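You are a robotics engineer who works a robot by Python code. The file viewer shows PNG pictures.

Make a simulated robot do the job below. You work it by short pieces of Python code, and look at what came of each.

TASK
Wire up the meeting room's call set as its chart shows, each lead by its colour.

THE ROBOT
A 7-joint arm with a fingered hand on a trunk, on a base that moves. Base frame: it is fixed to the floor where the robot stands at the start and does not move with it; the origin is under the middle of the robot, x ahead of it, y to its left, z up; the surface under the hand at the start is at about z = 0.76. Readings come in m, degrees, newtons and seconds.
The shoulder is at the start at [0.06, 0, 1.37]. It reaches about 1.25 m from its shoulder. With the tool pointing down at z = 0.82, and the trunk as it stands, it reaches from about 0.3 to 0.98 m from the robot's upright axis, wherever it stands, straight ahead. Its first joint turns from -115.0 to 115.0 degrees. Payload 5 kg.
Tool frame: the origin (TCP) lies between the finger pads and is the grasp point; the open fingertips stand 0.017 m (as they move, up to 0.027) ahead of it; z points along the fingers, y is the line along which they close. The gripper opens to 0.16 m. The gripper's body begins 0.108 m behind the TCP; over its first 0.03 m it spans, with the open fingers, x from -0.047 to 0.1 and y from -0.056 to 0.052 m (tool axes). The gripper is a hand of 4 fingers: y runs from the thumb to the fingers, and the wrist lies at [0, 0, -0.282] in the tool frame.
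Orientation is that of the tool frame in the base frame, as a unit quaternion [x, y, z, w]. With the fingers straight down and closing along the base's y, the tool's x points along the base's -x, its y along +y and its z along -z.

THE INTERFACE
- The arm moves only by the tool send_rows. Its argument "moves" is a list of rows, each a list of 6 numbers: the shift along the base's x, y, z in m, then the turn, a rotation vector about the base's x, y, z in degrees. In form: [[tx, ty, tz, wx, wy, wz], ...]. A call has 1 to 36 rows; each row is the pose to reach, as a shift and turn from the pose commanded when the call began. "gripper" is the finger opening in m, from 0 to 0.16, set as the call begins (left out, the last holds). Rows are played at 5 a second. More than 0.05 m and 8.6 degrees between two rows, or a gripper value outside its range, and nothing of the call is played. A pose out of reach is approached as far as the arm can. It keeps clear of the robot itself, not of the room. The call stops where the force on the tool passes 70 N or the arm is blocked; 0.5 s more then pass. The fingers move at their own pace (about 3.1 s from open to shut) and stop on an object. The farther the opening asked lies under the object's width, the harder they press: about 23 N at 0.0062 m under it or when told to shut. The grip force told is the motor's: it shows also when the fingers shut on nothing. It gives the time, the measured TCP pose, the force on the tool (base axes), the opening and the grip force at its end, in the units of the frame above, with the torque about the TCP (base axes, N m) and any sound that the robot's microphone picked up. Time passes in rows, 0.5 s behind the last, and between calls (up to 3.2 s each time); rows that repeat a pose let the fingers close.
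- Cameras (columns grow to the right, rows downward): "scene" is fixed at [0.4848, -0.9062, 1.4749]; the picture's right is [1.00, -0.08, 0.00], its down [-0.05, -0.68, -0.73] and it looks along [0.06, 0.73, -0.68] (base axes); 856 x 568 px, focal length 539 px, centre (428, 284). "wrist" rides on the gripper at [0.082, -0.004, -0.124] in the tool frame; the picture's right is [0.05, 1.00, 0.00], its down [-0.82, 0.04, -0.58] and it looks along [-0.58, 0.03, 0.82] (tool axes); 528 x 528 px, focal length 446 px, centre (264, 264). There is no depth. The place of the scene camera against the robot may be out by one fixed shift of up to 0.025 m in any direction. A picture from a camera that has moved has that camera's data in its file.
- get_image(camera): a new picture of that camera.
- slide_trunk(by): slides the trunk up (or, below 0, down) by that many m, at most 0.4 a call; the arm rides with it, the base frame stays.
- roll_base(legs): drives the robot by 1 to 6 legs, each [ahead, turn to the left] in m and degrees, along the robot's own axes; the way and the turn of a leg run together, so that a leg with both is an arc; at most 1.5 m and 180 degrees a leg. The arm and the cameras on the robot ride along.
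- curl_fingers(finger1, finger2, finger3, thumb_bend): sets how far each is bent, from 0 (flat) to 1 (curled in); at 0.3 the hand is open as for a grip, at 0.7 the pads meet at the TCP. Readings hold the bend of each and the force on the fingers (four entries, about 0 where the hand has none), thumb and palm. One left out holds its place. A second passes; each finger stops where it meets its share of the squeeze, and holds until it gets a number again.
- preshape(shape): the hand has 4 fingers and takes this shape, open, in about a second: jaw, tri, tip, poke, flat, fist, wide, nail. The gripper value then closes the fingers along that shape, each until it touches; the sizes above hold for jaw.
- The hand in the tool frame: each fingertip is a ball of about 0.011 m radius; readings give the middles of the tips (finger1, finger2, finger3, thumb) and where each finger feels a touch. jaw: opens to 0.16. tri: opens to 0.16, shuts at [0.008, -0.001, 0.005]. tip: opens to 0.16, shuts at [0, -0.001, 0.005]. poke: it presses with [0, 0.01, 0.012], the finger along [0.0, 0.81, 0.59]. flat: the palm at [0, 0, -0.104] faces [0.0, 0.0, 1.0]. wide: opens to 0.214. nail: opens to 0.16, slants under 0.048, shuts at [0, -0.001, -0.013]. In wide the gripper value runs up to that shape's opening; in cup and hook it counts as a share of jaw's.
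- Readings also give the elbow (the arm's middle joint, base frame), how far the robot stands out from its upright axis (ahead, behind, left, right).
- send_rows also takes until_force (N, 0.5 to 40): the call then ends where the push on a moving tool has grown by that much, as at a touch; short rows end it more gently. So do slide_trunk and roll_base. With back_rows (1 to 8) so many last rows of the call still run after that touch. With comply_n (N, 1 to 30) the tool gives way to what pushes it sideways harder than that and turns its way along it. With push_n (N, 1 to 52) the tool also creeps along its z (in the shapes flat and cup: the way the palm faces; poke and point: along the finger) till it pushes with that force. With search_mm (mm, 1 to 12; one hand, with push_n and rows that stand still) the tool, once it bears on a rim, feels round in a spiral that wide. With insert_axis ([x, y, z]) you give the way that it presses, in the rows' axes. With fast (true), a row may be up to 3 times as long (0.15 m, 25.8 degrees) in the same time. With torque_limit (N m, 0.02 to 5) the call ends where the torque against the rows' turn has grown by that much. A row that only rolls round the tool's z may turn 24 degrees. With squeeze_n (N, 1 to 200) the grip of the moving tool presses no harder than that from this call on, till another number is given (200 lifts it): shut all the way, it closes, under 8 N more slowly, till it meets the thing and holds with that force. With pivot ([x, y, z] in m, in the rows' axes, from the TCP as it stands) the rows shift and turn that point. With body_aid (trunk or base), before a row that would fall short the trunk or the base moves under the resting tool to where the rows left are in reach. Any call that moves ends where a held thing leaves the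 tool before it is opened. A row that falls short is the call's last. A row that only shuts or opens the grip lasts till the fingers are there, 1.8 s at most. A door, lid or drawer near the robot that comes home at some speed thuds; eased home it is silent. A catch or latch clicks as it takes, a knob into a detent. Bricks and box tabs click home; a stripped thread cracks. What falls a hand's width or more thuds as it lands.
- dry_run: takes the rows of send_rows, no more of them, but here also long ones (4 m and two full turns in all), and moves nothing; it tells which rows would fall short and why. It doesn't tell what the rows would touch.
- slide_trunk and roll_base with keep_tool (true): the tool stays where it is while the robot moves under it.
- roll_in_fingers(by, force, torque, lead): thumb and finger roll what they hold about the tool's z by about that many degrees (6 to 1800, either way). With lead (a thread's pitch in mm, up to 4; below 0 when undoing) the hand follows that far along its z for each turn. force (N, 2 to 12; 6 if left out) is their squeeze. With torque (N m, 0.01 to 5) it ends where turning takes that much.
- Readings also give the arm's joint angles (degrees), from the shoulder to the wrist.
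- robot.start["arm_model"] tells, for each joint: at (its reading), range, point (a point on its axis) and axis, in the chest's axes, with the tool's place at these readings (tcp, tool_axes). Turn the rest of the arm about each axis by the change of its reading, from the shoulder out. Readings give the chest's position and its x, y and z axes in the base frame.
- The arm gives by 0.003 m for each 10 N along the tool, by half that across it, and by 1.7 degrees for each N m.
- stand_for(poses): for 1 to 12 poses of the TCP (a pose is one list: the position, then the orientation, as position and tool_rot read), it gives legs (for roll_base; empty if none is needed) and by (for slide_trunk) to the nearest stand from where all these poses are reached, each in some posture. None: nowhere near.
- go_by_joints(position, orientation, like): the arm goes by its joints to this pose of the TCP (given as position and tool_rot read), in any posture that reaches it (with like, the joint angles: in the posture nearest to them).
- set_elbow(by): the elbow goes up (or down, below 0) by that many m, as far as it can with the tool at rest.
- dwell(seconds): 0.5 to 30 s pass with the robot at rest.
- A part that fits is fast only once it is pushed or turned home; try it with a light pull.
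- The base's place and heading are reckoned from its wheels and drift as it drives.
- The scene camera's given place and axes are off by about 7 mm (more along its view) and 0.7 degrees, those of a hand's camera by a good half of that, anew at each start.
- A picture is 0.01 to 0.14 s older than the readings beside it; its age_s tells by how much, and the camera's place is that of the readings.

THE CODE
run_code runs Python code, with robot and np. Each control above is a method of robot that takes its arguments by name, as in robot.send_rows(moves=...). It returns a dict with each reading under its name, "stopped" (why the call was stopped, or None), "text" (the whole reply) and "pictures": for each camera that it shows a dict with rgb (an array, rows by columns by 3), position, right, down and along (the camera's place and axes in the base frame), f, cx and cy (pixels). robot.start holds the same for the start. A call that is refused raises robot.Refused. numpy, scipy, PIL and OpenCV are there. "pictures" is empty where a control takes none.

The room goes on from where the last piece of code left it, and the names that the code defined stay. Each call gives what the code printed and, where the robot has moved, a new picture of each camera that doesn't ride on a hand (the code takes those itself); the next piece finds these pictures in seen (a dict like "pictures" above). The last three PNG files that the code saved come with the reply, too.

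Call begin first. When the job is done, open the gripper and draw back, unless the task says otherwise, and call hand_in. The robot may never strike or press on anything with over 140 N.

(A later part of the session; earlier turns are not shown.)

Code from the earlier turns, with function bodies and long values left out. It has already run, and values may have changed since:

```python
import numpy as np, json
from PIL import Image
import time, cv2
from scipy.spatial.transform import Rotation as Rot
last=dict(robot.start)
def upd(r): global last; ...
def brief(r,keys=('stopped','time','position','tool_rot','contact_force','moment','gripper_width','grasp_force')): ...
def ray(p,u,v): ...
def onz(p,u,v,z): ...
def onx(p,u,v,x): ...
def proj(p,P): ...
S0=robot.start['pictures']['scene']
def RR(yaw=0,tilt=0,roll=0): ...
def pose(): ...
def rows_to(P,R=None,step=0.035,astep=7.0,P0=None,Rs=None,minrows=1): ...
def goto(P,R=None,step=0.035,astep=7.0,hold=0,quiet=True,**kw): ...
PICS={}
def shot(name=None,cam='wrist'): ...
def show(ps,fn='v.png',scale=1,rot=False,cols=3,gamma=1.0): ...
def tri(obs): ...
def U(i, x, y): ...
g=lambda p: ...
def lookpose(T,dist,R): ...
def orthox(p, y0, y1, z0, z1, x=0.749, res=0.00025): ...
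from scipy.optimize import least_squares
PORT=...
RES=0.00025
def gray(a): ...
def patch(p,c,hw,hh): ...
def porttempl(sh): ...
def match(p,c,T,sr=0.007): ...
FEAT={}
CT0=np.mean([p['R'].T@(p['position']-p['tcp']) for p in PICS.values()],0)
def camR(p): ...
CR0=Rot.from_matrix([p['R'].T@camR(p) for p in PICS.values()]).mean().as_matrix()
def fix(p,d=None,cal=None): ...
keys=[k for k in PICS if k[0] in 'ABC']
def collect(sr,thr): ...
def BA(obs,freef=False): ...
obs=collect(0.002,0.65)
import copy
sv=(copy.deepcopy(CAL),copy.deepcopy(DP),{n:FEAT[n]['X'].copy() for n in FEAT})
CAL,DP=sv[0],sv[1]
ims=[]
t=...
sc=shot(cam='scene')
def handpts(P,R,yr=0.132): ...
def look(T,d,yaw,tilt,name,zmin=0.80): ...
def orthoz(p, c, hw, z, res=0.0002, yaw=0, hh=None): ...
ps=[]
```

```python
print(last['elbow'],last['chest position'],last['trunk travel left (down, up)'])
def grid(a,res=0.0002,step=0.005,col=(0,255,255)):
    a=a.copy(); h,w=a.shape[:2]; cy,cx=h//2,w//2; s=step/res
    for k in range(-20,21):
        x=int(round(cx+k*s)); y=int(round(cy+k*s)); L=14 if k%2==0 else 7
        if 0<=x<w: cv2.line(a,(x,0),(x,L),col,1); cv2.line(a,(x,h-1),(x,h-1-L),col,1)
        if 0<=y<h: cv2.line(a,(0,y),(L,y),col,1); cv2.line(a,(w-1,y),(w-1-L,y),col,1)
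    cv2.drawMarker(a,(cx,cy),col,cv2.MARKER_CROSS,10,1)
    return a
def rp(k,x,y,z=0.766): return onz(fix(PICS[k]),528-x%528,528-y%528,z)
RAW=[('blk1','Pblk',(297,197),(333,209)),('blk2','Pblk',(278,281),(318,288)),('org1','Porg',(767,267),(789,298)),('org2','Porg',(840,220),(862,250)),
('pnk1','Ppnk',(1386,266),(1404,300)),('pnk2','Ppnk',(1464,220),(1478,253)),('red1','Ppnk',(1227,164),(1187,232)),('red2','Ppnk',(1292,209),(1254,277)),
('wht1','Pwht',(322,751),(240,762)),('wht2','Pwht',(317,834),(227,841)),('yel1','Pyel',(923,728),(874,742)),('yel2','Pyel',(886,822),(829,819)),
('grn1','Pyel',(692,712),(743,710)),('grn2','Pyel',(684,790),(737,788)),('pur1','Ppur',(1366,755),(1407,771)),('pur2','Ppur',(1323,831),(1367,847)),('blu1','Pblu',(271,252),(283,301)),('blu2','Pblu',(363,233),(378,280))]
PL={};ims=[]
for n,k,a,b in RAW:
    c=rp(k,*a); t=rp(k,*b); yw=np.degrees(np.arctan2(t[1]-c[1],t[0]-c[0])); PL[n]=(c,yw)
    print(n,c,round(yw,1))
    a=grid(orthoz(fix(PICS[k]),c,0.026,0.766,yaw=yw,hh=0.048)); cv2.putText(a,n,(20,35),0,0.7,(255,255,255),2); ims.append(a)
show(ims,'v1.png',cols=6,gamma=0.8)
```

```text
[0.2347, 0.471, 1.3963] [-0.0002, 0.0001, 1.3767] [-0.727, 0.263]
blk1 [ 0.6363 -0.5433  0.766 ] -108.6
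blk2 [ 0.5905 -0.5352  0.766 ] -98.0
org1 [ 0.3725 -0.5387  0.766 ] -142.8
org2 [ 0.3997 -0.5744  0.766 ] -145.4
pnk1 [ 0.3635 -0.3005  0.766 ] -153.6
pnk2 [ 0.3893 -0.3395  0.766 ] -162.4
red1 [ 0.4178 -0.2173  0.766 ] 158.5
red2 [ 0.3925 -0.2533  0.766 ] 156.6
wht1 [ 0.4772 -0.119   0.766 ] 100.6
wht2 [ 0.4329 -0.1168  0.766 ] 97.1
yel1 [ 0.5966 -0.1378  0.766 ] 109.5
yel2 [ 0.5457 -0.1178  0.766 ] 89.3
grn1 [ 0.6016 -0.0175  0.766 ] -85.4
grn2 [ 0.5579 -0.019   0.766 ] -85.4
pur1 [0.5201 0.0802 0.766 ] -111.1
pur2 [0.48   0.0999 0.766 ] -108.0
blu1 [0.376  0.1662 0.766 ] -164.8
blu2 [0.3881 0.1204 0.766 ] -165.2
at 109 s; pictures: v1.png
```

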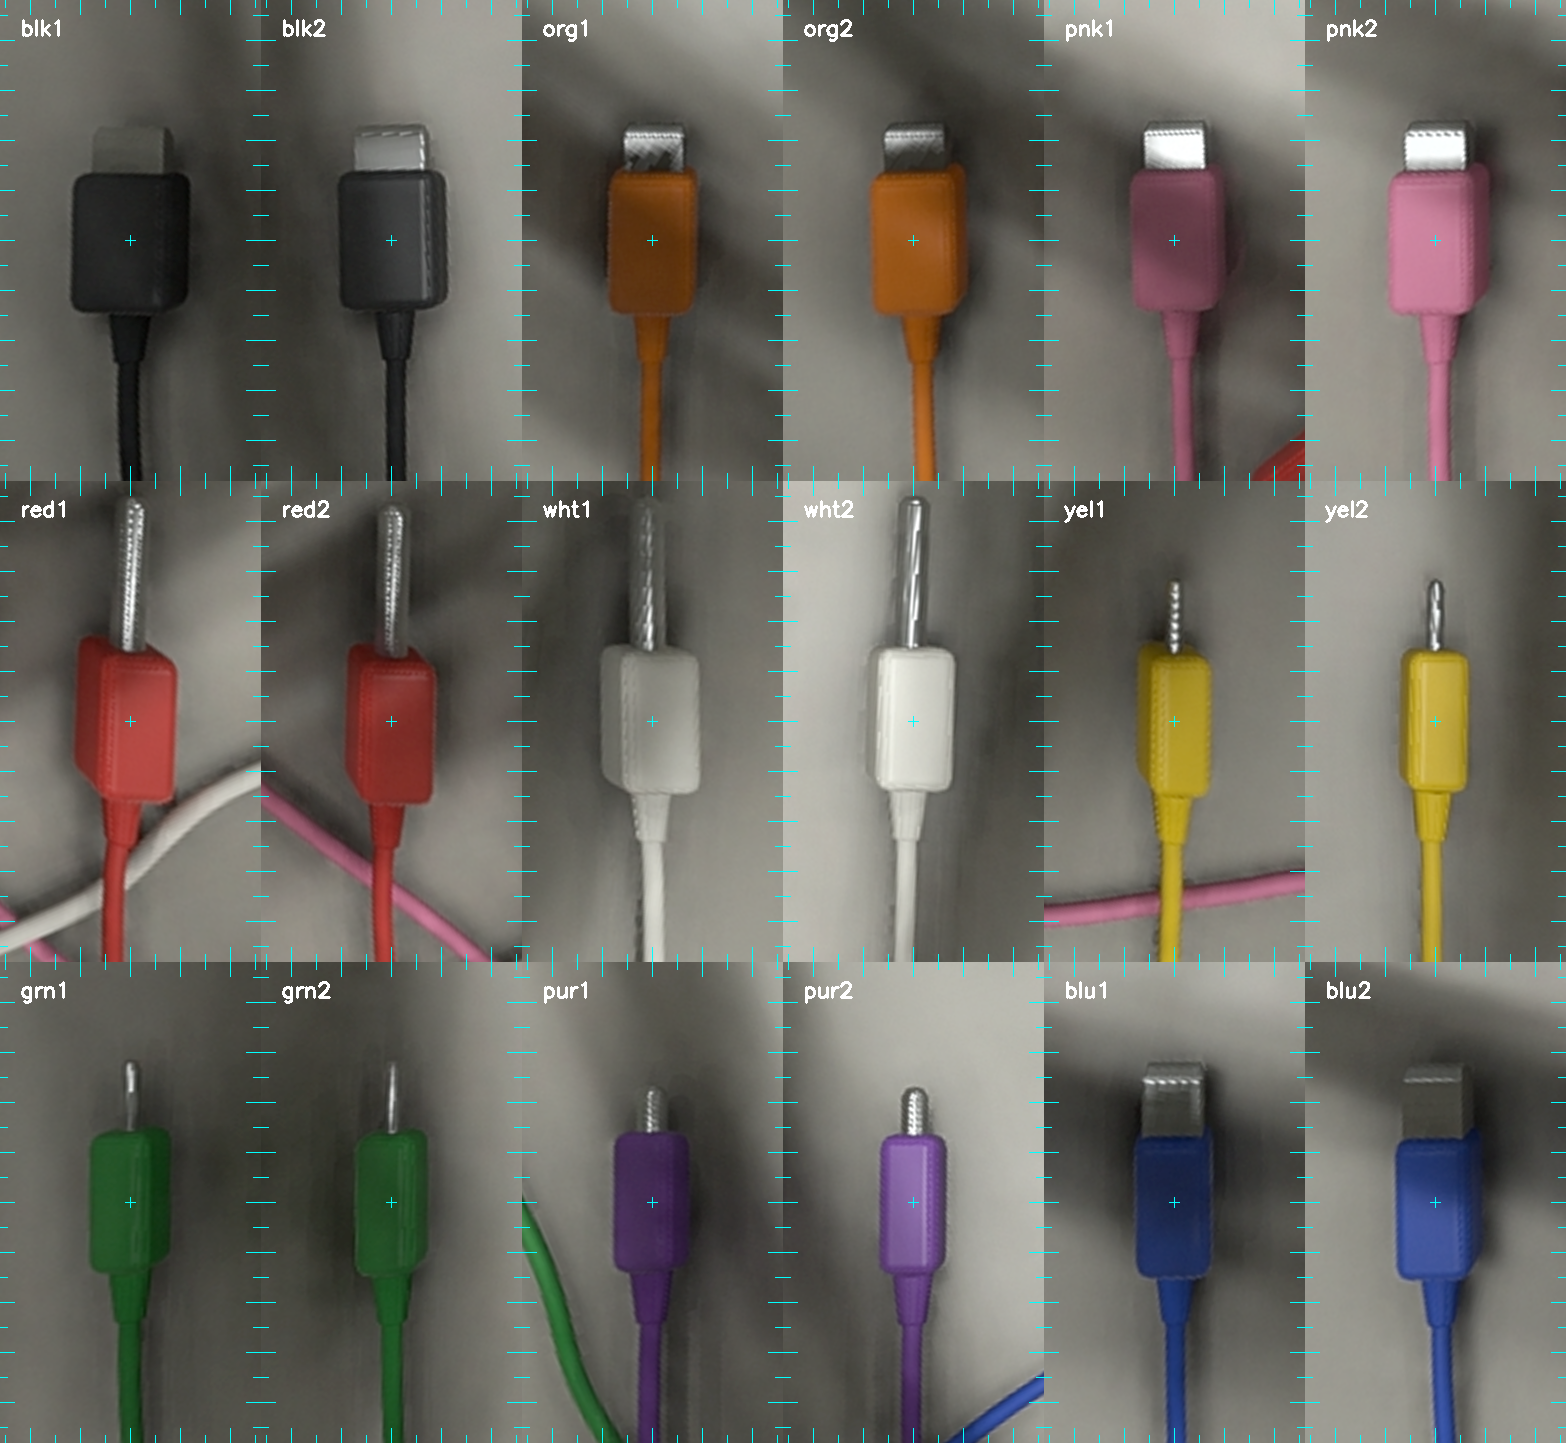

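```python
goto([0.45,0.1,1.05],RR(0,0))
r=upd(robot.set_elbow(by=0.3)); print(r['elbow'],r['joint angles'],r['stopped'])
goto([0.50,-0.52,1.10],RR(0,0))
print(last['elbow'],last['joint angles'])
# side-on to the scene camera: tool x along the camera's view
al=np.array(S0['along']); dn=np.array(S0['down']); rt=np.array(S0['right'])
z=dn; x=-al; y=np.cross(z,x); Rv=np.stack([x,y,z],1); Rv=Rot.from_matrix(Rv).as_matrix()
Pv=np.array(S0['position'])+al*0.56+dn*0.08
print(Pv,Rv)
print(robot.dry_run(moves=[list(Pv-pose()[0])+list(Rot.from_matrix(Rv@pose()[1].T).as_rotvec(degrees=True))])['text'])
```

```text
[0.3293, 0.1402, 1.7778] [-30.4, 32.5, -18.2, 141.0, -127.8, -12.8, 53.4] None
goto None pos [ 0.5014 -0.517   1.101 ] err 0.0035 0.28 F [-0.3, 0.0, 0.4]
[0.3982, -0.19, 1.6932] [26.1, 46.6, -32.5, 100.5, -145.3, -43.6, 13.9]
[ 0.5133 -0.5516  1.035 ] [[-0.0587 -0.9968 -0.0545]
 [-0.73    0.0801 -0.6787]
 [ 0.6809 -0.     -0.7324]]
every row is in reach
fingertips at the last pose, as now bent (base frame): [[0.395, -0.557, 1.063], [0.396, -0.535, 1.041], [0.398, -0.513, 1.022], [0.634, -0.551, 1.046]]
at 119 s; pictures: scene
```

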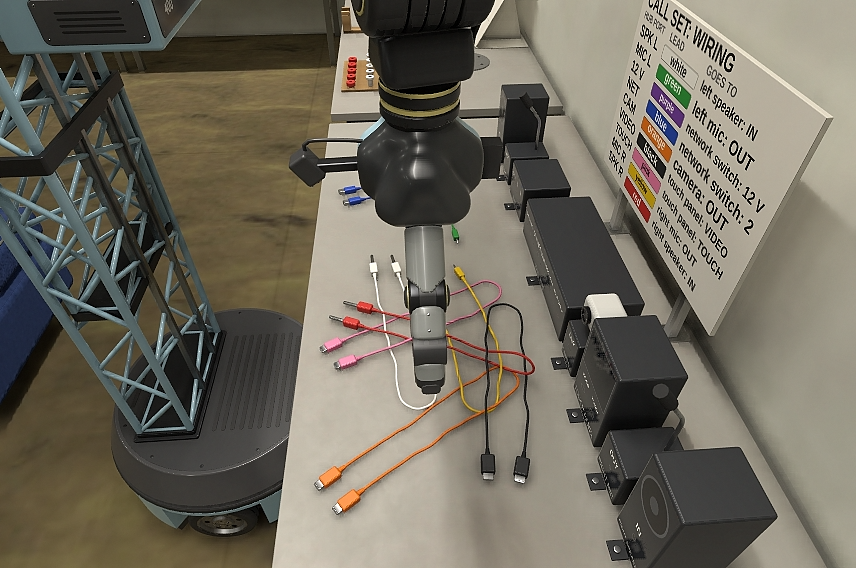

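```python
z=dn; x=al; y=np.cross(z,x); Rv=Rot.from_matrix(np.stack([x,y,z],1)).as_matrix()
Pv=np.array(S0['position'])+al*0.44+dn*0.07
upd(robot.preshape(shape='tip'))
goto(Pv,Rv,hold=2,quiet=False); print(last['joint angles'])
ims=[]
def snap(lbl):
    sc=shot(cam='scene'); a=sc['rgb'][190:410,278:578]; a=cv2.resize((255*(a/255.)**0.6).astype(np.uint8),None,fx=1.75,fy=1.75,interpolation=cv2.INTER_CUBIC)
    cv2.putText(a,lbl,(5,20),0,0.6,(255,0,0),2); ims.append(a); print(lbl,last['gripper_width'],last['fingertips'],last['bend'],last['finger forces'],last['grasp_force'],last['stopped'])
upd(robot.send_rows(moves=[[0]*6]*16,gripper=0.016)); snap('tip16')
upd(robot.curl_fingers(finger3=0.7,finger1=0.7)); snap('f.7')
upd(robot.curl_fingers(finger3=0.85,finger1=0.85)); snap('f.85')
upd(robot.curl_fingers(finger3=1.0,finger1=1.0)); upd(robot.dwell(seconds=1)); snap('f1')
w1=shot()
upd(robot.curl_fingers(finger2=0.6,thumb_bend=0.6)); snap('2,t .6')
upd(robot.curl_fingers(finger2=0.66,thumb_bend=0.66)); snap('2,t .66')
upd(robot.curl_fingers(finger3=0.0,finger1=0.0)); upd(robot.dwell(seconds=1));snap('f0')
upd(robot.preshape(shape='nail')); upd(robot.send_rows(moves=[[0]*6]*16,gripper=0.016)); snap('nail16')
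upd(robot.curl_fingers(finger3=1.0,finger1=1.0)); upd(robot.dwell(seconds=1)); snap('nail f1')
w2=shot()
show(ims,'v1.png',cols=3); show([w1,w2],'v2.png',gamma=0.6,scale=1.4)
```

```text
goto None pos [ 0.5077 -0.6323  1.1226] err 0.0017 0.28 F [-1.0, -0.5, 0.0]
[1.0, 65.1, -61.0, 106.9, -105.8, -14.5, 86.1]
tip16 0.0159 [[0.0297, 0.1234, -0.0146], [0.0006, 0.0185, 0.0063], [-0.0299, 0.1234, -0.0141], [0.0004, -0.0203, 0.0041]] [0.02, 0.66, 0.02, 0.66] [0.1, 0.1, 0.0, 0.1, 0.0, 0.1] 0.1 None
f.7 0.1216 [[0.0303, 0.1129, -0.0059], [0.0006, 0.0185, 0.0063], [-0.0301, 0.1102, -0.0044], [0.0004, -0.0203, 0.0041]] [0.13, 0.66, 0.13, 0.66] [0.1, 0.0, 0.1, 0.0, 0.0, 0.1] 0.0 None
f.85 0.1077 [[0.0303, 0.0988, 0.0027], [0.0006, 0.0185, 0.0063], [-0.0302, 0.0883, 0.0099], [0.0004, -0.0203, 0.0041]] [0.24, 0.66, 0.3, 0.66] [0.0, 0.1, 0.0, 0.0, 0.1, 0.1] 0.1 None
f1 0.0822 [[0.0308, 0.072, 0.0118], [0.0006, 0.0185, 0.0063], [-0.0291, 0.0632, 0.0159], [0.0004, -0.0203, 0.0041]] [0.39, 0.66, 0.42, 0.66] [0.0, 0.0, 0.0, 0.0, 0.0, 0.1] 0.0 None
2,t .6 0.0745 [[0.0309, 0.0547, 0.0147], [0.0003, 0.024, 0.0058], [-0.03, 0.0441, 0.0179], [-0.0002, -0.0282, 0.0043]] [0.46, 0.63, 0.51, 0.62] [0.0, 0.1, 0.0, 0.1, 0.0, 0.0] 0.0 None
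2,t .66 0.0527 [[0.0296, 0.0377, 0.0146], [0.0, 0.019, 0.0056], [-0.0295, 0.0259, 0.0175], [-0.0005, -0.0211, 0.004]] [0.54, 0.66, 0.59, 0.66] [0.1, 0.0, 0.0, 0.0, 0.0, 0.0] 0.0 None
f0 0.0745 [[0.0304, 0.0626, 0.0142], [0.0, 0.019, 0.0056], [-0.0297, 0.052, 0.0182], [-0.0004, -0.0205, 0.004]] [0.43, 0.66, 0.47, 0.66] [0.0, 0.1, 0.0, 0.0, 0.1, 0.1] 0.1 None
nail16 0.0164 [[0.0303, 0.1223, -0.0113], [-0.0009, 0.019, -0.0118], [-0.0299, 0.1251, -0.015], [0.0, -0.0219, -0.0138]] [0.03, 0.71, 0.02, 0.57] [0.0, 0.1, 0.0, 0.1, 0.0, 0.1] 0.0 None
nail f1 0.1048 [[0.0296, 0.0937, 0.0072], [-0.0009, 0.019, -0.0118], [-0.03, 0.1019, -0.0002], [0.0, -0.0219, -0.0138]] [0.25, 0.71, 0.21, 0.57] [0.0, 0.0, 0.0, 0.0, 0.0, 0.1] 0.1 None
at 149 s; pictures: scene, v1.png, v2.png
```

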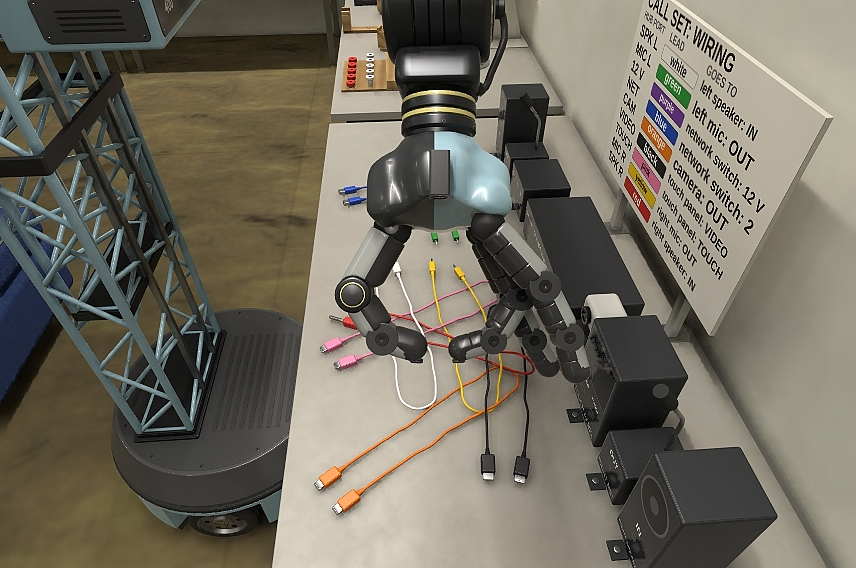

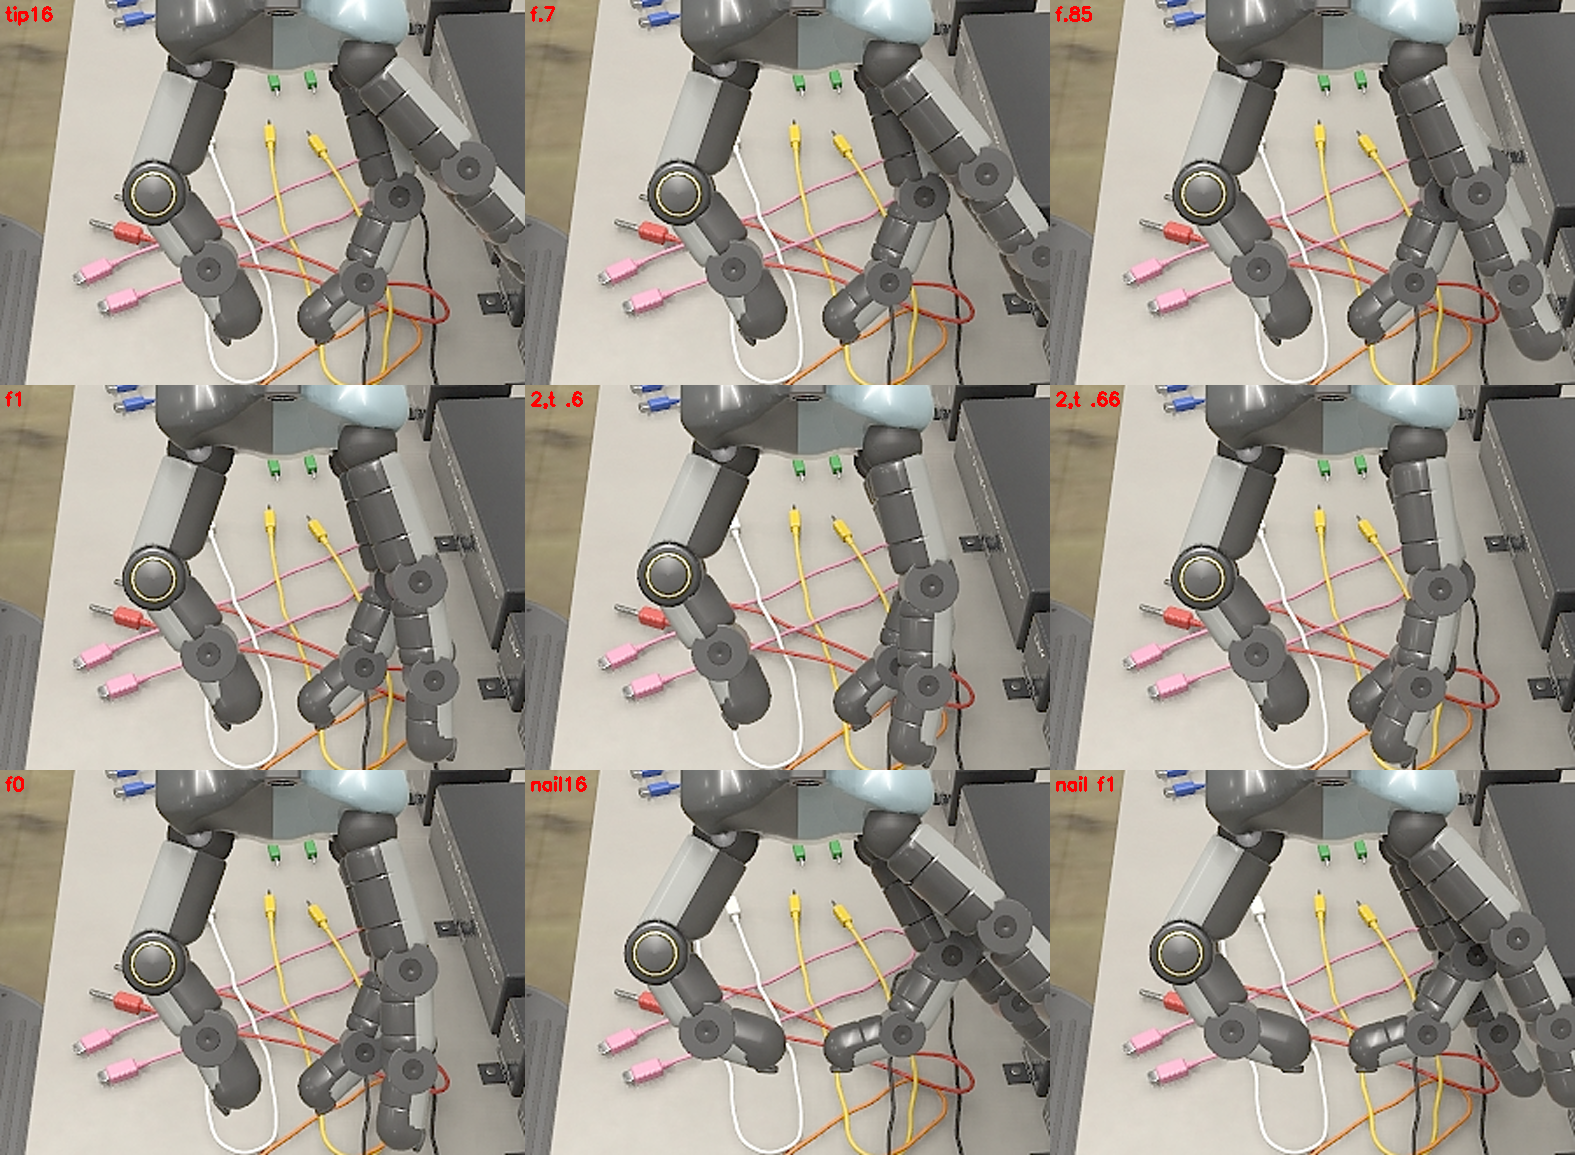

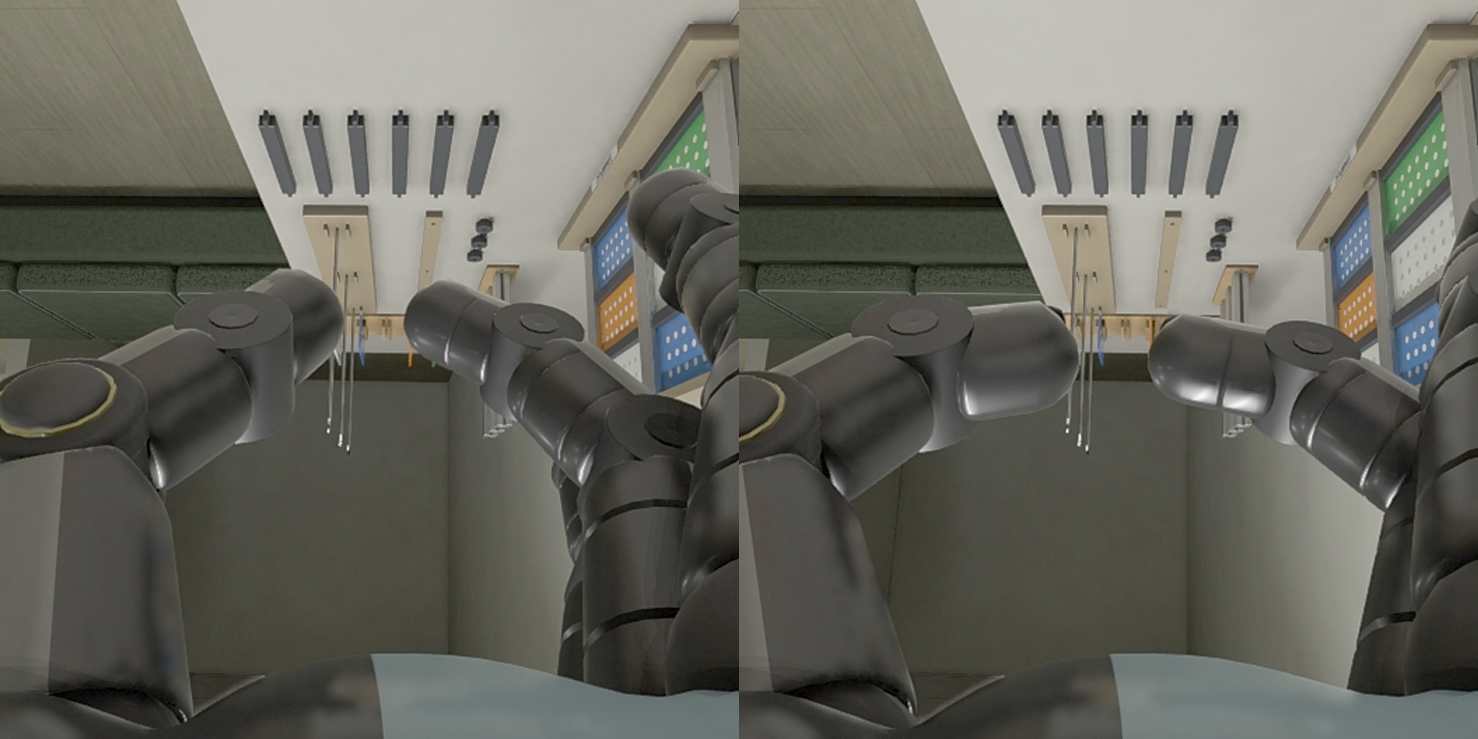

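```python
ims=[]
upd(robot.preshape(shape='tip'))
upd(robot.send_rows(moves=[[0]*6]*16,gripper=0.016,squeeze_n=200)); snap('tip16')
upd(robot.curl_fingers(finger3=1.0,finger1=1.0)); snap('f1')
upd(robot.dwell(seconds=2)); snap('f1 +2')
upd(robot.dwell(seconds=4)); snap('f1 +6')
w1=shot()
upd(robot.curl_fingers(finger2=0.55,thumb_bend=0.55)); snap('2,t .55')
upd(robot.curl_fingers(finger2=0.8,thumb_bend=0.8));upd(robot.dwell(seconds=2)); snap('2,t .8')
w2=shot()
upd(robot.curl_fingers(finger3=0.0,finger1=0.0)); upd(robot.dwell(seconds=4));snap('f0')
upd(robot.preshape(shape='fist')); upd(robot.dwell(seconds=3)); snap('fist')
upd(robot.preshape(shape='poke')); upd(robot.dwell(seconds=3)); snap('poke')
show(ims,'v1.png',cols=3); show([w1,w2],'v2.png',gamma=0.6,scale=1.4)
```

```text
tip16 0.0144 [[0.0306, 0.1236, -0.0141], [-0.0001, 0.0189, 0.0062], [-0.03, 0.1242, -0.0148], [-0.0001, -0.02, 0.0046]] [0.02, 0.66, 0.01, 0.67] [0.0, 0.1, 0.1, 0.0, 0.0, 0.1] 0.1 None
f1 0.0945 [[0.0297, 0.0851, 0.0078], [-0.0001, 0.0189, 0.0062], [-0.0299, 0.0866, 0.008], [0.0002, -0.0212, 0.0045]] [0.33, 0.66, 0.31, 0.67] [0.1, 0.1, 0.0, 0.1, 0.0, 0.0] 0.0 None
f1 +2 0.0245 [[0.0297, 0.0042, 0.0054], [-0.0001, 0.0189, 0.0062], [-0.0303, 0.0057, 0.0087], [0.0002, -0.0212, 0.0045]] [0.72, 0.66, 0.71, 0.66] [0.0, 0.1, 0.0, 0.0, 0.0, 0.0] 0.0 None
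f1 +6 0.0453 [[0.0305, -0.0261, -0.0463], [-0.0001, 0.0189, 0.0062], [-0.0302, -0.0271, -0.0432], [-0.0005, -0.0203, 0.0042]] [0.98, 0.66, 0.96, 0.37] [0.0, 0.0, 0.1, 0.1, 0.0, 0.0] 0.0 None
2,t .55 0.0483 [[0.0298, -0.0253, -0.0529], [0.0003, 0.0398, 0.0066], [-0.0295, -0.0255, -0.0535], [0.0009, -0.0404, 0.0017]] [1.0, 0.55, 1.0, 0.4] [0.0, 0.1, 0.0, 0.0, 0.0, 0.1] 0.1 None
2,t .8 0.0449 [[0.0298, -0.0253, -0.0529], [-0.0006, 0.0176, -0.0002], [-0.0295, -0.0255, -0.0535], [-0.0003, 0.0013, -0.0084]] [1.0, 0.68, 1.0, 0.76] [0.1, 0.0, 0.0, 0.0, 0.0, 0.0] 0.1 None
f0 0.0786 [[0.0309, 0.0938, -0.0005], [0.0001, 0.021, 0.0013], [-0.0295, 0.0937, -0.001], [-0.0002, 0.0059, -0.0085]] [0.28, 0.66, 0.28, 0.78] [0.1, 0.0, 0.0, 0.0, 0.0, 0.1] 0.1 None
fist 0.0 [[0.0302, -0.0487, -0.115], [0.0003, -0.0009, 0.0094], [-0.0295, -0.0501, -0.1192], [0.0005, -0.0137, 0.0001]] [1.0, 0.73, 1.0, 0.39] [0.1, 0.0, 0.0, 0.1, 0.1, 0.0] 0.0 None
poke 0.0 [[0.0297, 0.0136, -0.0388], [-0.0002, 0.014, -0.0392], [-0.0305, 0.0136, -0.0389], [-0.0007, 0.001, 0.0038]] [0.8, 0.81, 0.81, 0.35] [0.0, 0.0, 0.0, 0.0, 0.0, 0.0] 0.1 None
at 182 s; pictures: scene, v1.png, v2.png
```

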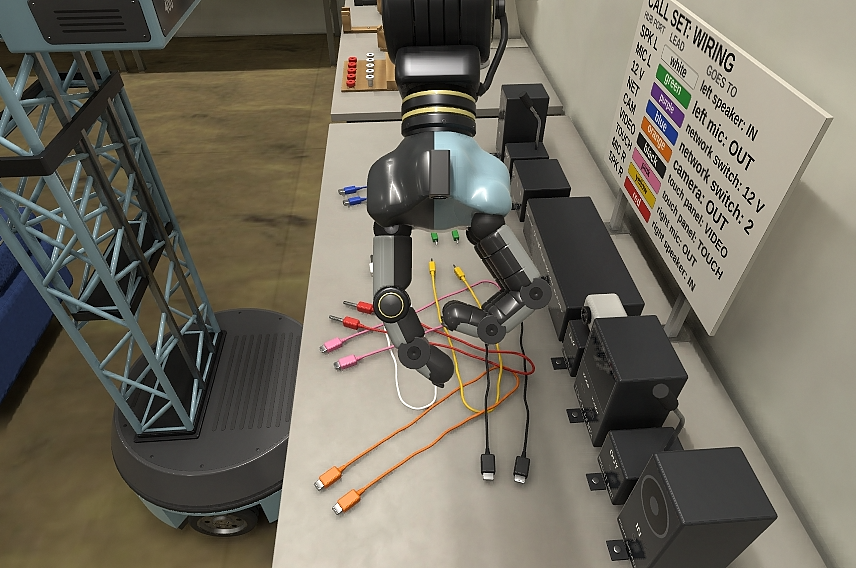

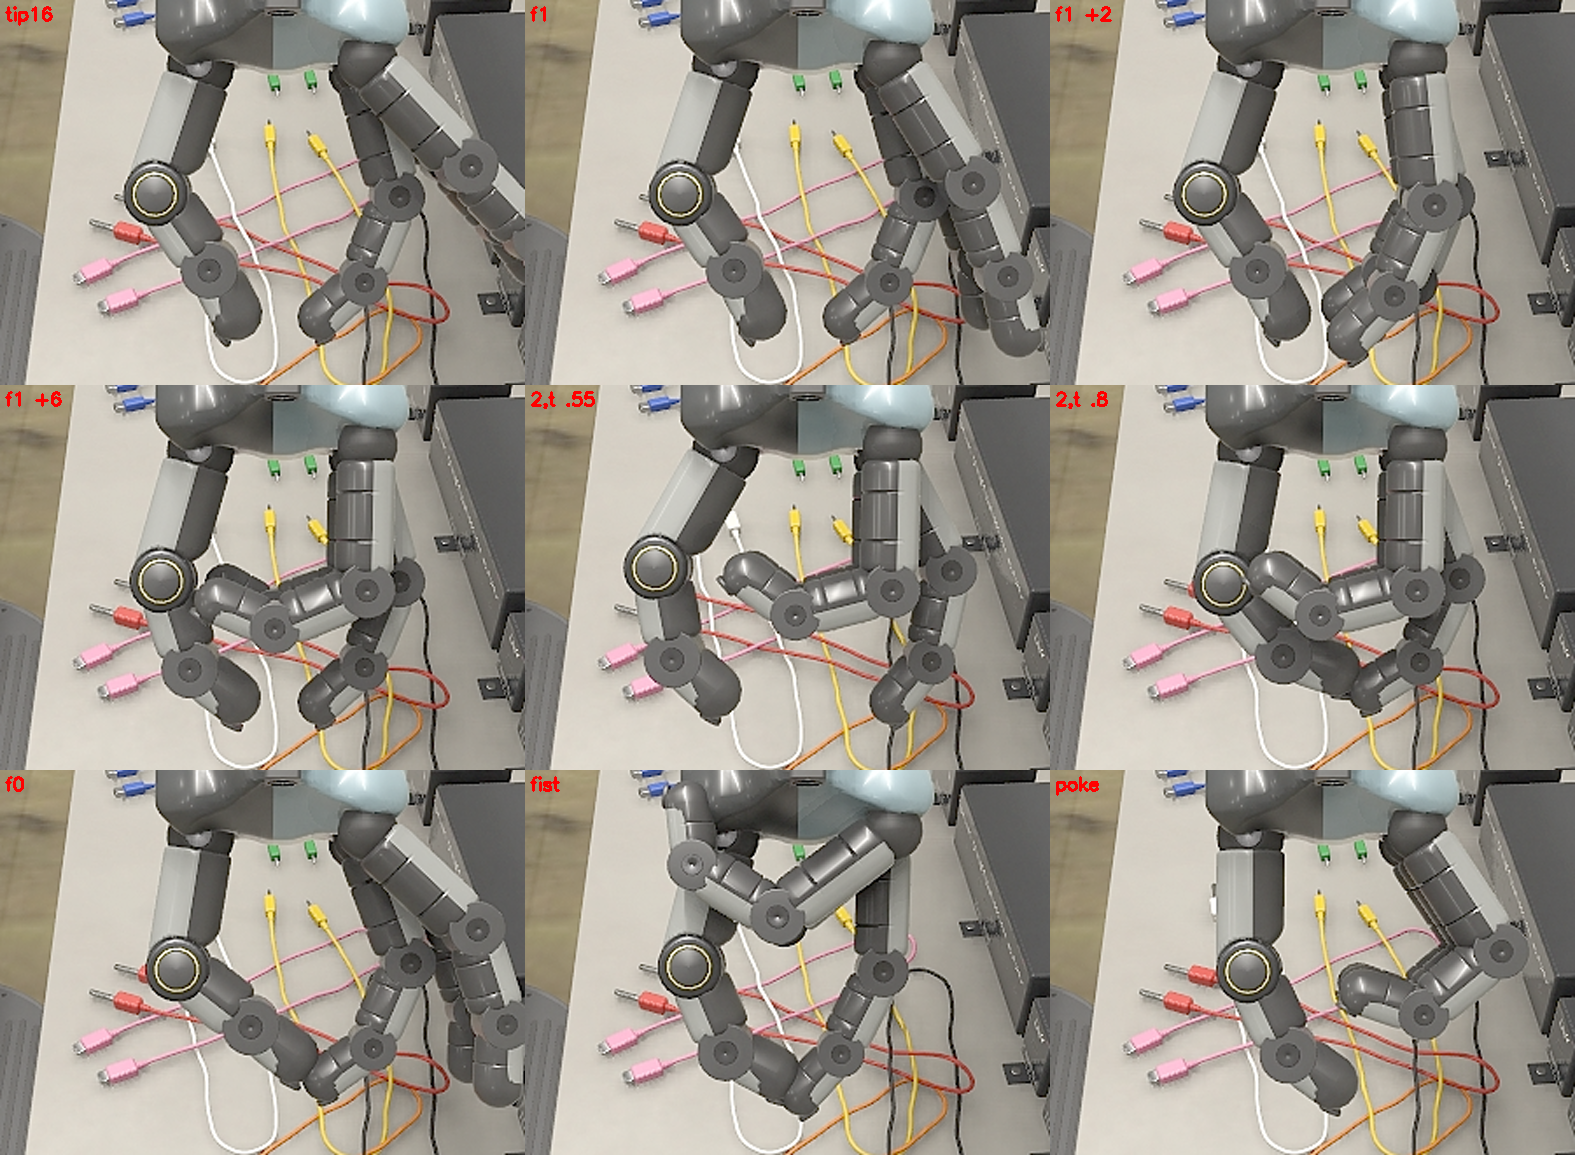

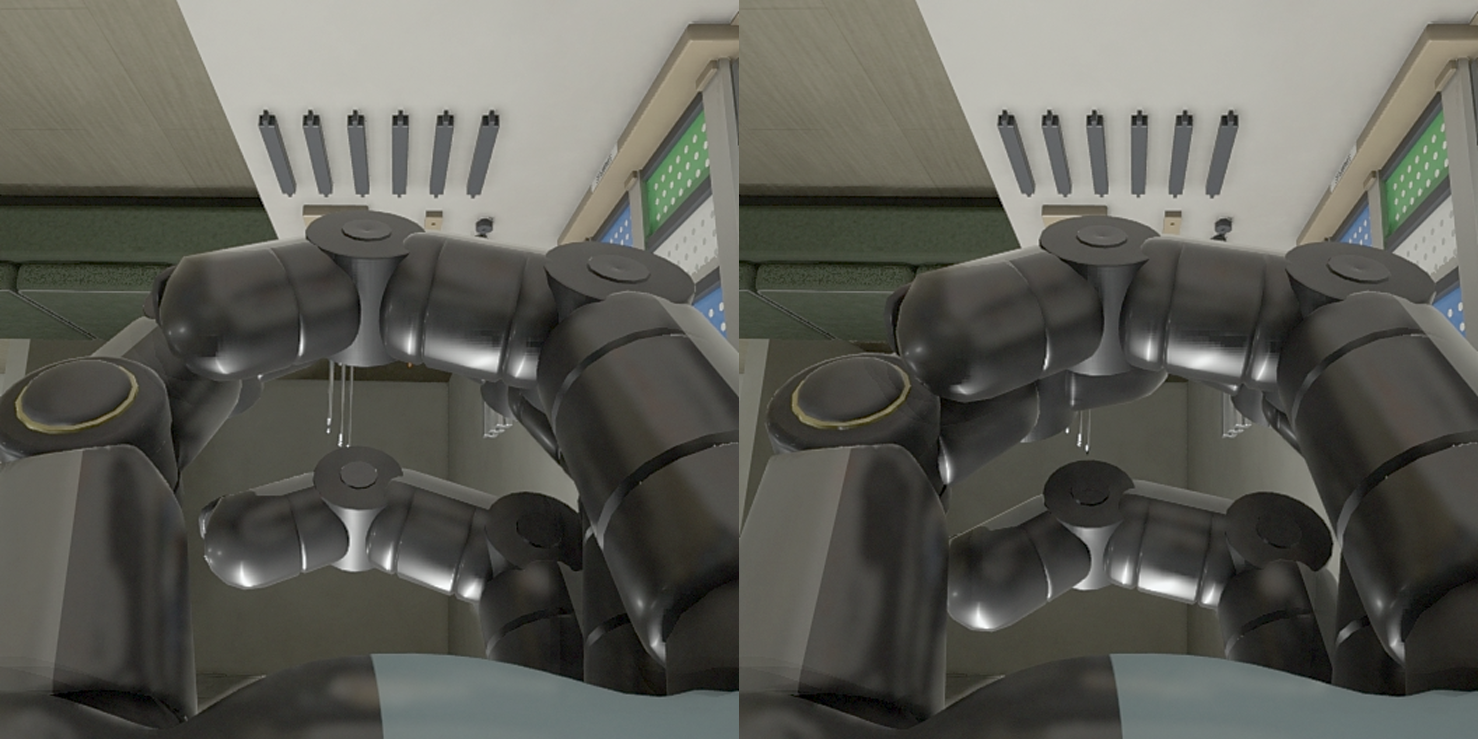

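```python
upd(robot.preshape(shape='tip'))
from scipy.ndimage import map_coordinates
# W,H, tip(len, w,h or d)
DIM={'blk':[0.020,0.012,(0.009,0.014,0.0045)],'org':[0.017,0.012,(0.009,0.012,0.0045)],'red':[0.015,0.015,(0.030,0.00635)],'yel':[0.012,0.012,(0.014,0.0035)],'pur':[0.012,0.012,(0.009,0.0055)],'blu':[0.014,0.013,(0.013,0.0117,0.008)]}
DIM['pnk']=DIM['org'];DIM['wht']=DIM['red'];DIM['grn']=DIM['yel']
def fib(n):
    i=np.arange(n)+0.5; ph=np.arccos(1-2*i/n); th=np.pi*(1+5**0.5)*i
    return np.stack([np.cos(th)*np.sin(ph),np.sin(th)*np.sin(ph),np.cos(ph)],1)
SPH=np.r_[fib(120),np.eye(3),-np.eye(3)]
SG=np.array([[a,b,c] for a in(-1,1) for b in(-1,1) for c in(-1,1)])
def rbox(h,r,c=(0,0,0)): return ((SG*(np.array(h)-r))[:,None]+SPH[None]*r).reshape(-1,3)+c
def ring(x,r,n=24): t=np.arange(n)*2*np.pi/n; return np.stack([np.full(n,x),r*np.cos(t),r*np.sin(t)],1)
RB=0.0022
def parts(col,W=None,H=None,L=0.028):
    w,h,t=DIM[col]; W=W or w; H=H or h
    body=rbox([L/2,W/2,H/2],RB)
    boot=np.r_[ring(-L/2,0.0038),ring(-L/2-0.010,0.0026)]
    if len(t)==2: tip=np.r_[ring(L/2,t[1]/2),SPH*t[1]/2+[L/2+t[0]-t[1]/2,0,0]]
    else: tip=np.r_[SG*[(t[0]-0.0012)/2,t[1]/2,t[2]/2]+[L/2+(t[0]-0.0012)/2,0,0],SG*[0,t[1]/2-0.0008,t[2]/2-0.0008]+[L/2+t[0],0,0]]
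    return [body,boot,tip]
def PR(yaw,pitch=0,roll=0): # plug frame: x along the plug, pitch>0 nose up
    return Rot.from_euler('ZYX',[yaw,-pitch,roll],degrees=True).as_matrix()
def ypr(R): e=Rot.from_matrix(R).as_euler('ZYX',degrees=True); return np.array([e[0],-e[1],e[2]])
def hull(uv):
    idx=cv2.convexHull(uv.astype(np.float32),returnPoints=False,clockwise=False).ravel(); return idx
def inside(poly,pts,margin=0):
    c=poly.astype(np.float32).reshape(-1,1,2)
    return np.array([cv2.pointPolygonTest(c,(float(a),float(b)),True)>-margin for a,b in pts])
def samples(q,prt,c,R,occ=(),use=(0,1,2),sp=1.5):
    polys=[];out=[]
    for P in prt:
        uv=proj(q,P@R.T+c); idx=hull(uv); polys.append((idx,uv[idx]))
    cab=proj(q,np.r_[ring(-0.023,0.003),ring(-0.05,0.005)]@R.T+c); cab=cab[hull(cab)]
    for k in use:
        idx,pl=polys[k]; nx=np.roll(np.arange(len(idx)),-1); seg=pl[nx]-pl; ln=np.linalg.norm(seg,axis=1); cum=np.r_[0,np.cumsum(ln)]
        s=np.arange(0,cum[-1],sp); j=np.minimum(np.searchsorted(cum,s,side='right')-1,len(idx)-1); t=(s-cum[j])/np.maximum(ln[j],1e-9)
        uv=pl[j]+seg[j]*t[:,None]; n=np.stack([seg[j,1],-seg[j,0]],1)/np.maximum(ln[j],1e-9)[:,None]
        n*=np.sign(((uv-pl.mean(0))*n).sum(1))[:,None]
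        ok=(uv.min(1)>8)&(uv[:,0]<q['rgb'].shape[1]-8)&(uv[:,1]<q['rgb'].shape[0]-8)
        for m in range(len(prt)):
            if m!=k: ok&=~inside(polys[m][1],uv,1.2)
        ok&=~inside(cab,uv,1.0)
        for o in occ: ok&=~inside(o,uv,1.5)
        out+= [(k,idx[j[i]],idx[nx[j[i]]],t[i],uv[i],n[i]) for i in np.nonzero(ok)[0]]
    return out
def edgesearch(q,S,rng):
    if 'lg' not in q: q['lg']=cv2.GaussianBlur(np.sqrt(q['rgb'].astype(np.float32)+4),(0,0),0.7)
    im=q['lg']; uv=np.array([s[4] for s in S]); n=np.array([s[5] for s in S]); tg=np.stack([-n[:,1],n[:,0]],1)
    d=np.arange(-rng-0.5,rng+0.51,0.25); V=0
    for o in(-1.5,0,1.5):
        pts=uv[:,None]+n[:,None]*d[None,:,None]+tg[:,None]*o-0.5
        V=V+np.stack([map_coordinates(im[...,ch],[pts[...,1],pts[...,0]],order=1,mode='nearest') for ch in range(3)],-1)/3
    G=V[:,4:]-V[:,:-4]; d=d[2:-2]
    m=G.mean(-1,keepdims=True); g=np.sqrt((m[...,0])**2+4*((G-m)**2).mean(-1))
    sc=g*np.exp(-(d/(rng*0.9))**2/2); j=sc.argmax(1); gi=g[np.arange(len(S)),j]
    return uv+n*d[j][:,None],np.clip(gi/0.6,0,1)*((j>0)&(j<len(d)-1))
def fitplug(qs,col,c,R,occs=None,free=(1,1,1,1,1,1),sig=None,dims=False,rngs=(6,4,3,2,1.5,1.5),use=(0,1,2),prior=None):
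    c0=np.array(c,float);R0_=np.array(R); W,H=DIM[col][:2]; x=np.zeros(9)
    sg=np.array(sig if sig is not None else [0.01]*3+[0.3]*3,float); sg=np.r_[np.where(np.array(free)>0,sg,1e-6),[0.003 if dims else 1e-7]*3]
    def st(x): return c0+R0_@x[:3],R0_@Rot.from_rotvec(x[3:6]).as_matrix(),parts(col,W+x[6],H+x[7],0.028+x[8])
    for rng in rngs:
        c,R,prt=st(x); data=[]
        for i,q in enumerate(qs):
            S=samples(q,prt,c,R,occs[i] if occs else (),use)
            if len(S)<5: continue
            e,w=edgesearch(q,S,rng); data.append((q,np.array([s[0] for s in S]),np.array([s[1] for s in S]),np.array([s[2] for s in S]),np.array([s[3] for s in S]),np.array([s[5] for s in S]),e,w))
        def res(y):
            x=y*sg; c,R,prt=st(x); off=np.cumsum([0]+[len(p) for p in prt]); A=np.concatenate(prt); r=[y]
            for q,k,a,b,t,n,e,w in data:
                P=A[off[k]+a]*(1-t[:,None])+A[off[k]+b]*t[:,None]
                r.append(((proj(q,P@R.T+c)-e)*n).sum(1)*w*np.where(k==2,0.6,1)/0.6)
            if prior: r.append(prior(c,R))
            return np.concatenate(r)
        s=least_squares(res,x/sg,loss='soft_l1',f_scale=1.0,max_nfev=15,diff_step=None); x=s.x*sg
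    c,R,prt=st(x); sd=np.sqrt(np.diag(np.linalg.pinv(s.jac.T@s.jac)))*sg
    return dict(c=c,R=R,W=W+x[6],H=H+x[7],L=0.028+x[8],rms=float(np.median(abs(s.fun[9:]))*0.6),sd=sd,n=len(s.fun)-9,col=col)
def overlay(q,f,half=60,sc=4,occ=(),gamma=0.7,center=None,extra=None,rot=True):
    prt=parts(f['col'],f.get('W'),f.get('H'),f.get('L',0.028)); u,v=(proj(q,f['c']) if center is None else center)
    x0=int(u-half);y0=int(v-half)
    a=cv2.warpAffine(q['rgb'],np.float32([[sc,0,-x0*sc+(sc-1)/2],[0,sc,-y0*sc+(sc-1)/2]]),(2*half*sc,2*half*sc),flags=cv2.INTER_CUBIC)
    a=(255*(a/255.)**gamma).astype(np.uint8)
    T=lambda uv:np.round((np.array(uv)-[x0,y0])*sc-0.5).astype(np.int32)
    for s in samples(q,prt,f['c'],f['R'],occ,sp=2.5): cv2.circle(a,tuple(int(t) for t in T(s[4])),1,(0,255,255),-1)
    if extra:
        for pl,colr in extra: cv2.polylines(a,[T(pl).reshape(-1,1,2)],True,colr,1)
    return np.ascontiguousarray(a[::-1,::-1]) if rot else a
allq={k:fix(PICS[k],DP.get(k)) for k in PICS if k[0] in 'ABCP'}
ims=[]
for n in ['yel1','grn1','blk1','blk2','wht1','pur2','red2','blu2']:
    c,yw=PL[n]; c=c.copy(); c[2]=0.767
    ks=[k for k,q in allq.items() if (c-q['position'])@q['along']>0.05 and 40<proj(q,c)[0]<488 and 35<proj(q,c)[1]<400]
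    f=fitplug([allq[k] for k in ks],n[:3],c,PR(yw),dims=True,sig=[0.01]*3+[0.02,0.05,0.2])
    print(n,ks,f['c'],ypr(f['R']),'LWH',np.round([f['L'],f['W'],f['H']],4),'bottom',round(f['c'][2]-f['H']/2,4),round(f['rms'],2),f['sd'][[2,6,7]])
    ims+= [overlay(allq[k],f,50,3) for k in (ks[0],ks[-1])]
show(ims,'v1.png',cols=5)
```

```text
yel1 ['A2', 'A3', 'C1', 'C2', 'C3', 'C4', 'C5', 'C6', 'C7', 'C9', 'C11', 'C12', 'Pyel'] [ 0.5966 -0.1377  0.7656] [108.3988   0.1671  -0.3653] LWH [0.0266 0.011  0.0111] bottom 0.76 0.04 [0.0001 0.0001 0.0001]
grn1 ['A2', 'A3', 'A4', 'C5', 'C6', 'C7', 'C11', 'Pyel'] [ 0.6017 -0.0185  0.766 ] [-85.0685   0.2936  -0.3357] LWH [0.0266 0.0116 0.0107] bottom 0.7607 0.24 [0.0001 0.0001 0.0002]
blk1 ['A0', 'A1', 'B8', 'Pblk'] [ 0.6355 -0.5435  0.7674] [-108.5161   -1.8378   -0.7205] LWH [0.0266 0.0199 0.0098] bottom 0.7625 0.24 [0.0002 0.0003 0.0004]
blk2 ['A0', 'A1', 'Pblk'] [ 0.5895 -0.5354  0.7676] [-96.579   -1.1568  -0.1662] LWH [0.027  0.0191 0.0113] bottom 0.762 0.24 [0.0003 0.0003 0.0007]
wht1 ['A2', 'A3', 'Pwht', 'Pyel'] [ 0.4762 -0.1184  0.7658] [99.6596 -2.9098 -8.453 ] LWH [0.0265 0.014  0.0201] bottom 0.7558 0.25 [0.0001 0.0001 0.0004]
pur2 ['A3', 'A4', 'Ppur'] [0.4811 0.1002 0.7621] [-108.6592   -0.4046   -0.4291] LWH [0.0275 0.0118 0.0105] bottom 0.7569 0.25 [0.0003 0.0002 0.0007]
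red2 ['Ppnk'] [ 0.3963 -0.253   0.7581] [155.2153   0.6778   0.1859] LWH [0.028  0.0148 0.0147] bottom 0.7508 0.04 [0.0019 0.0002 0.0005]
blu2 ['Pblu'] [0.3968 0.1176 0.7473] [-163.7302    0.1725   -0.1291] LWH [0.028  0.0156 0.0138] bottom 0.7404 0.12 [0.004  0.0003 0.0007]
at 183 s; pictures: scene, v1.png
```

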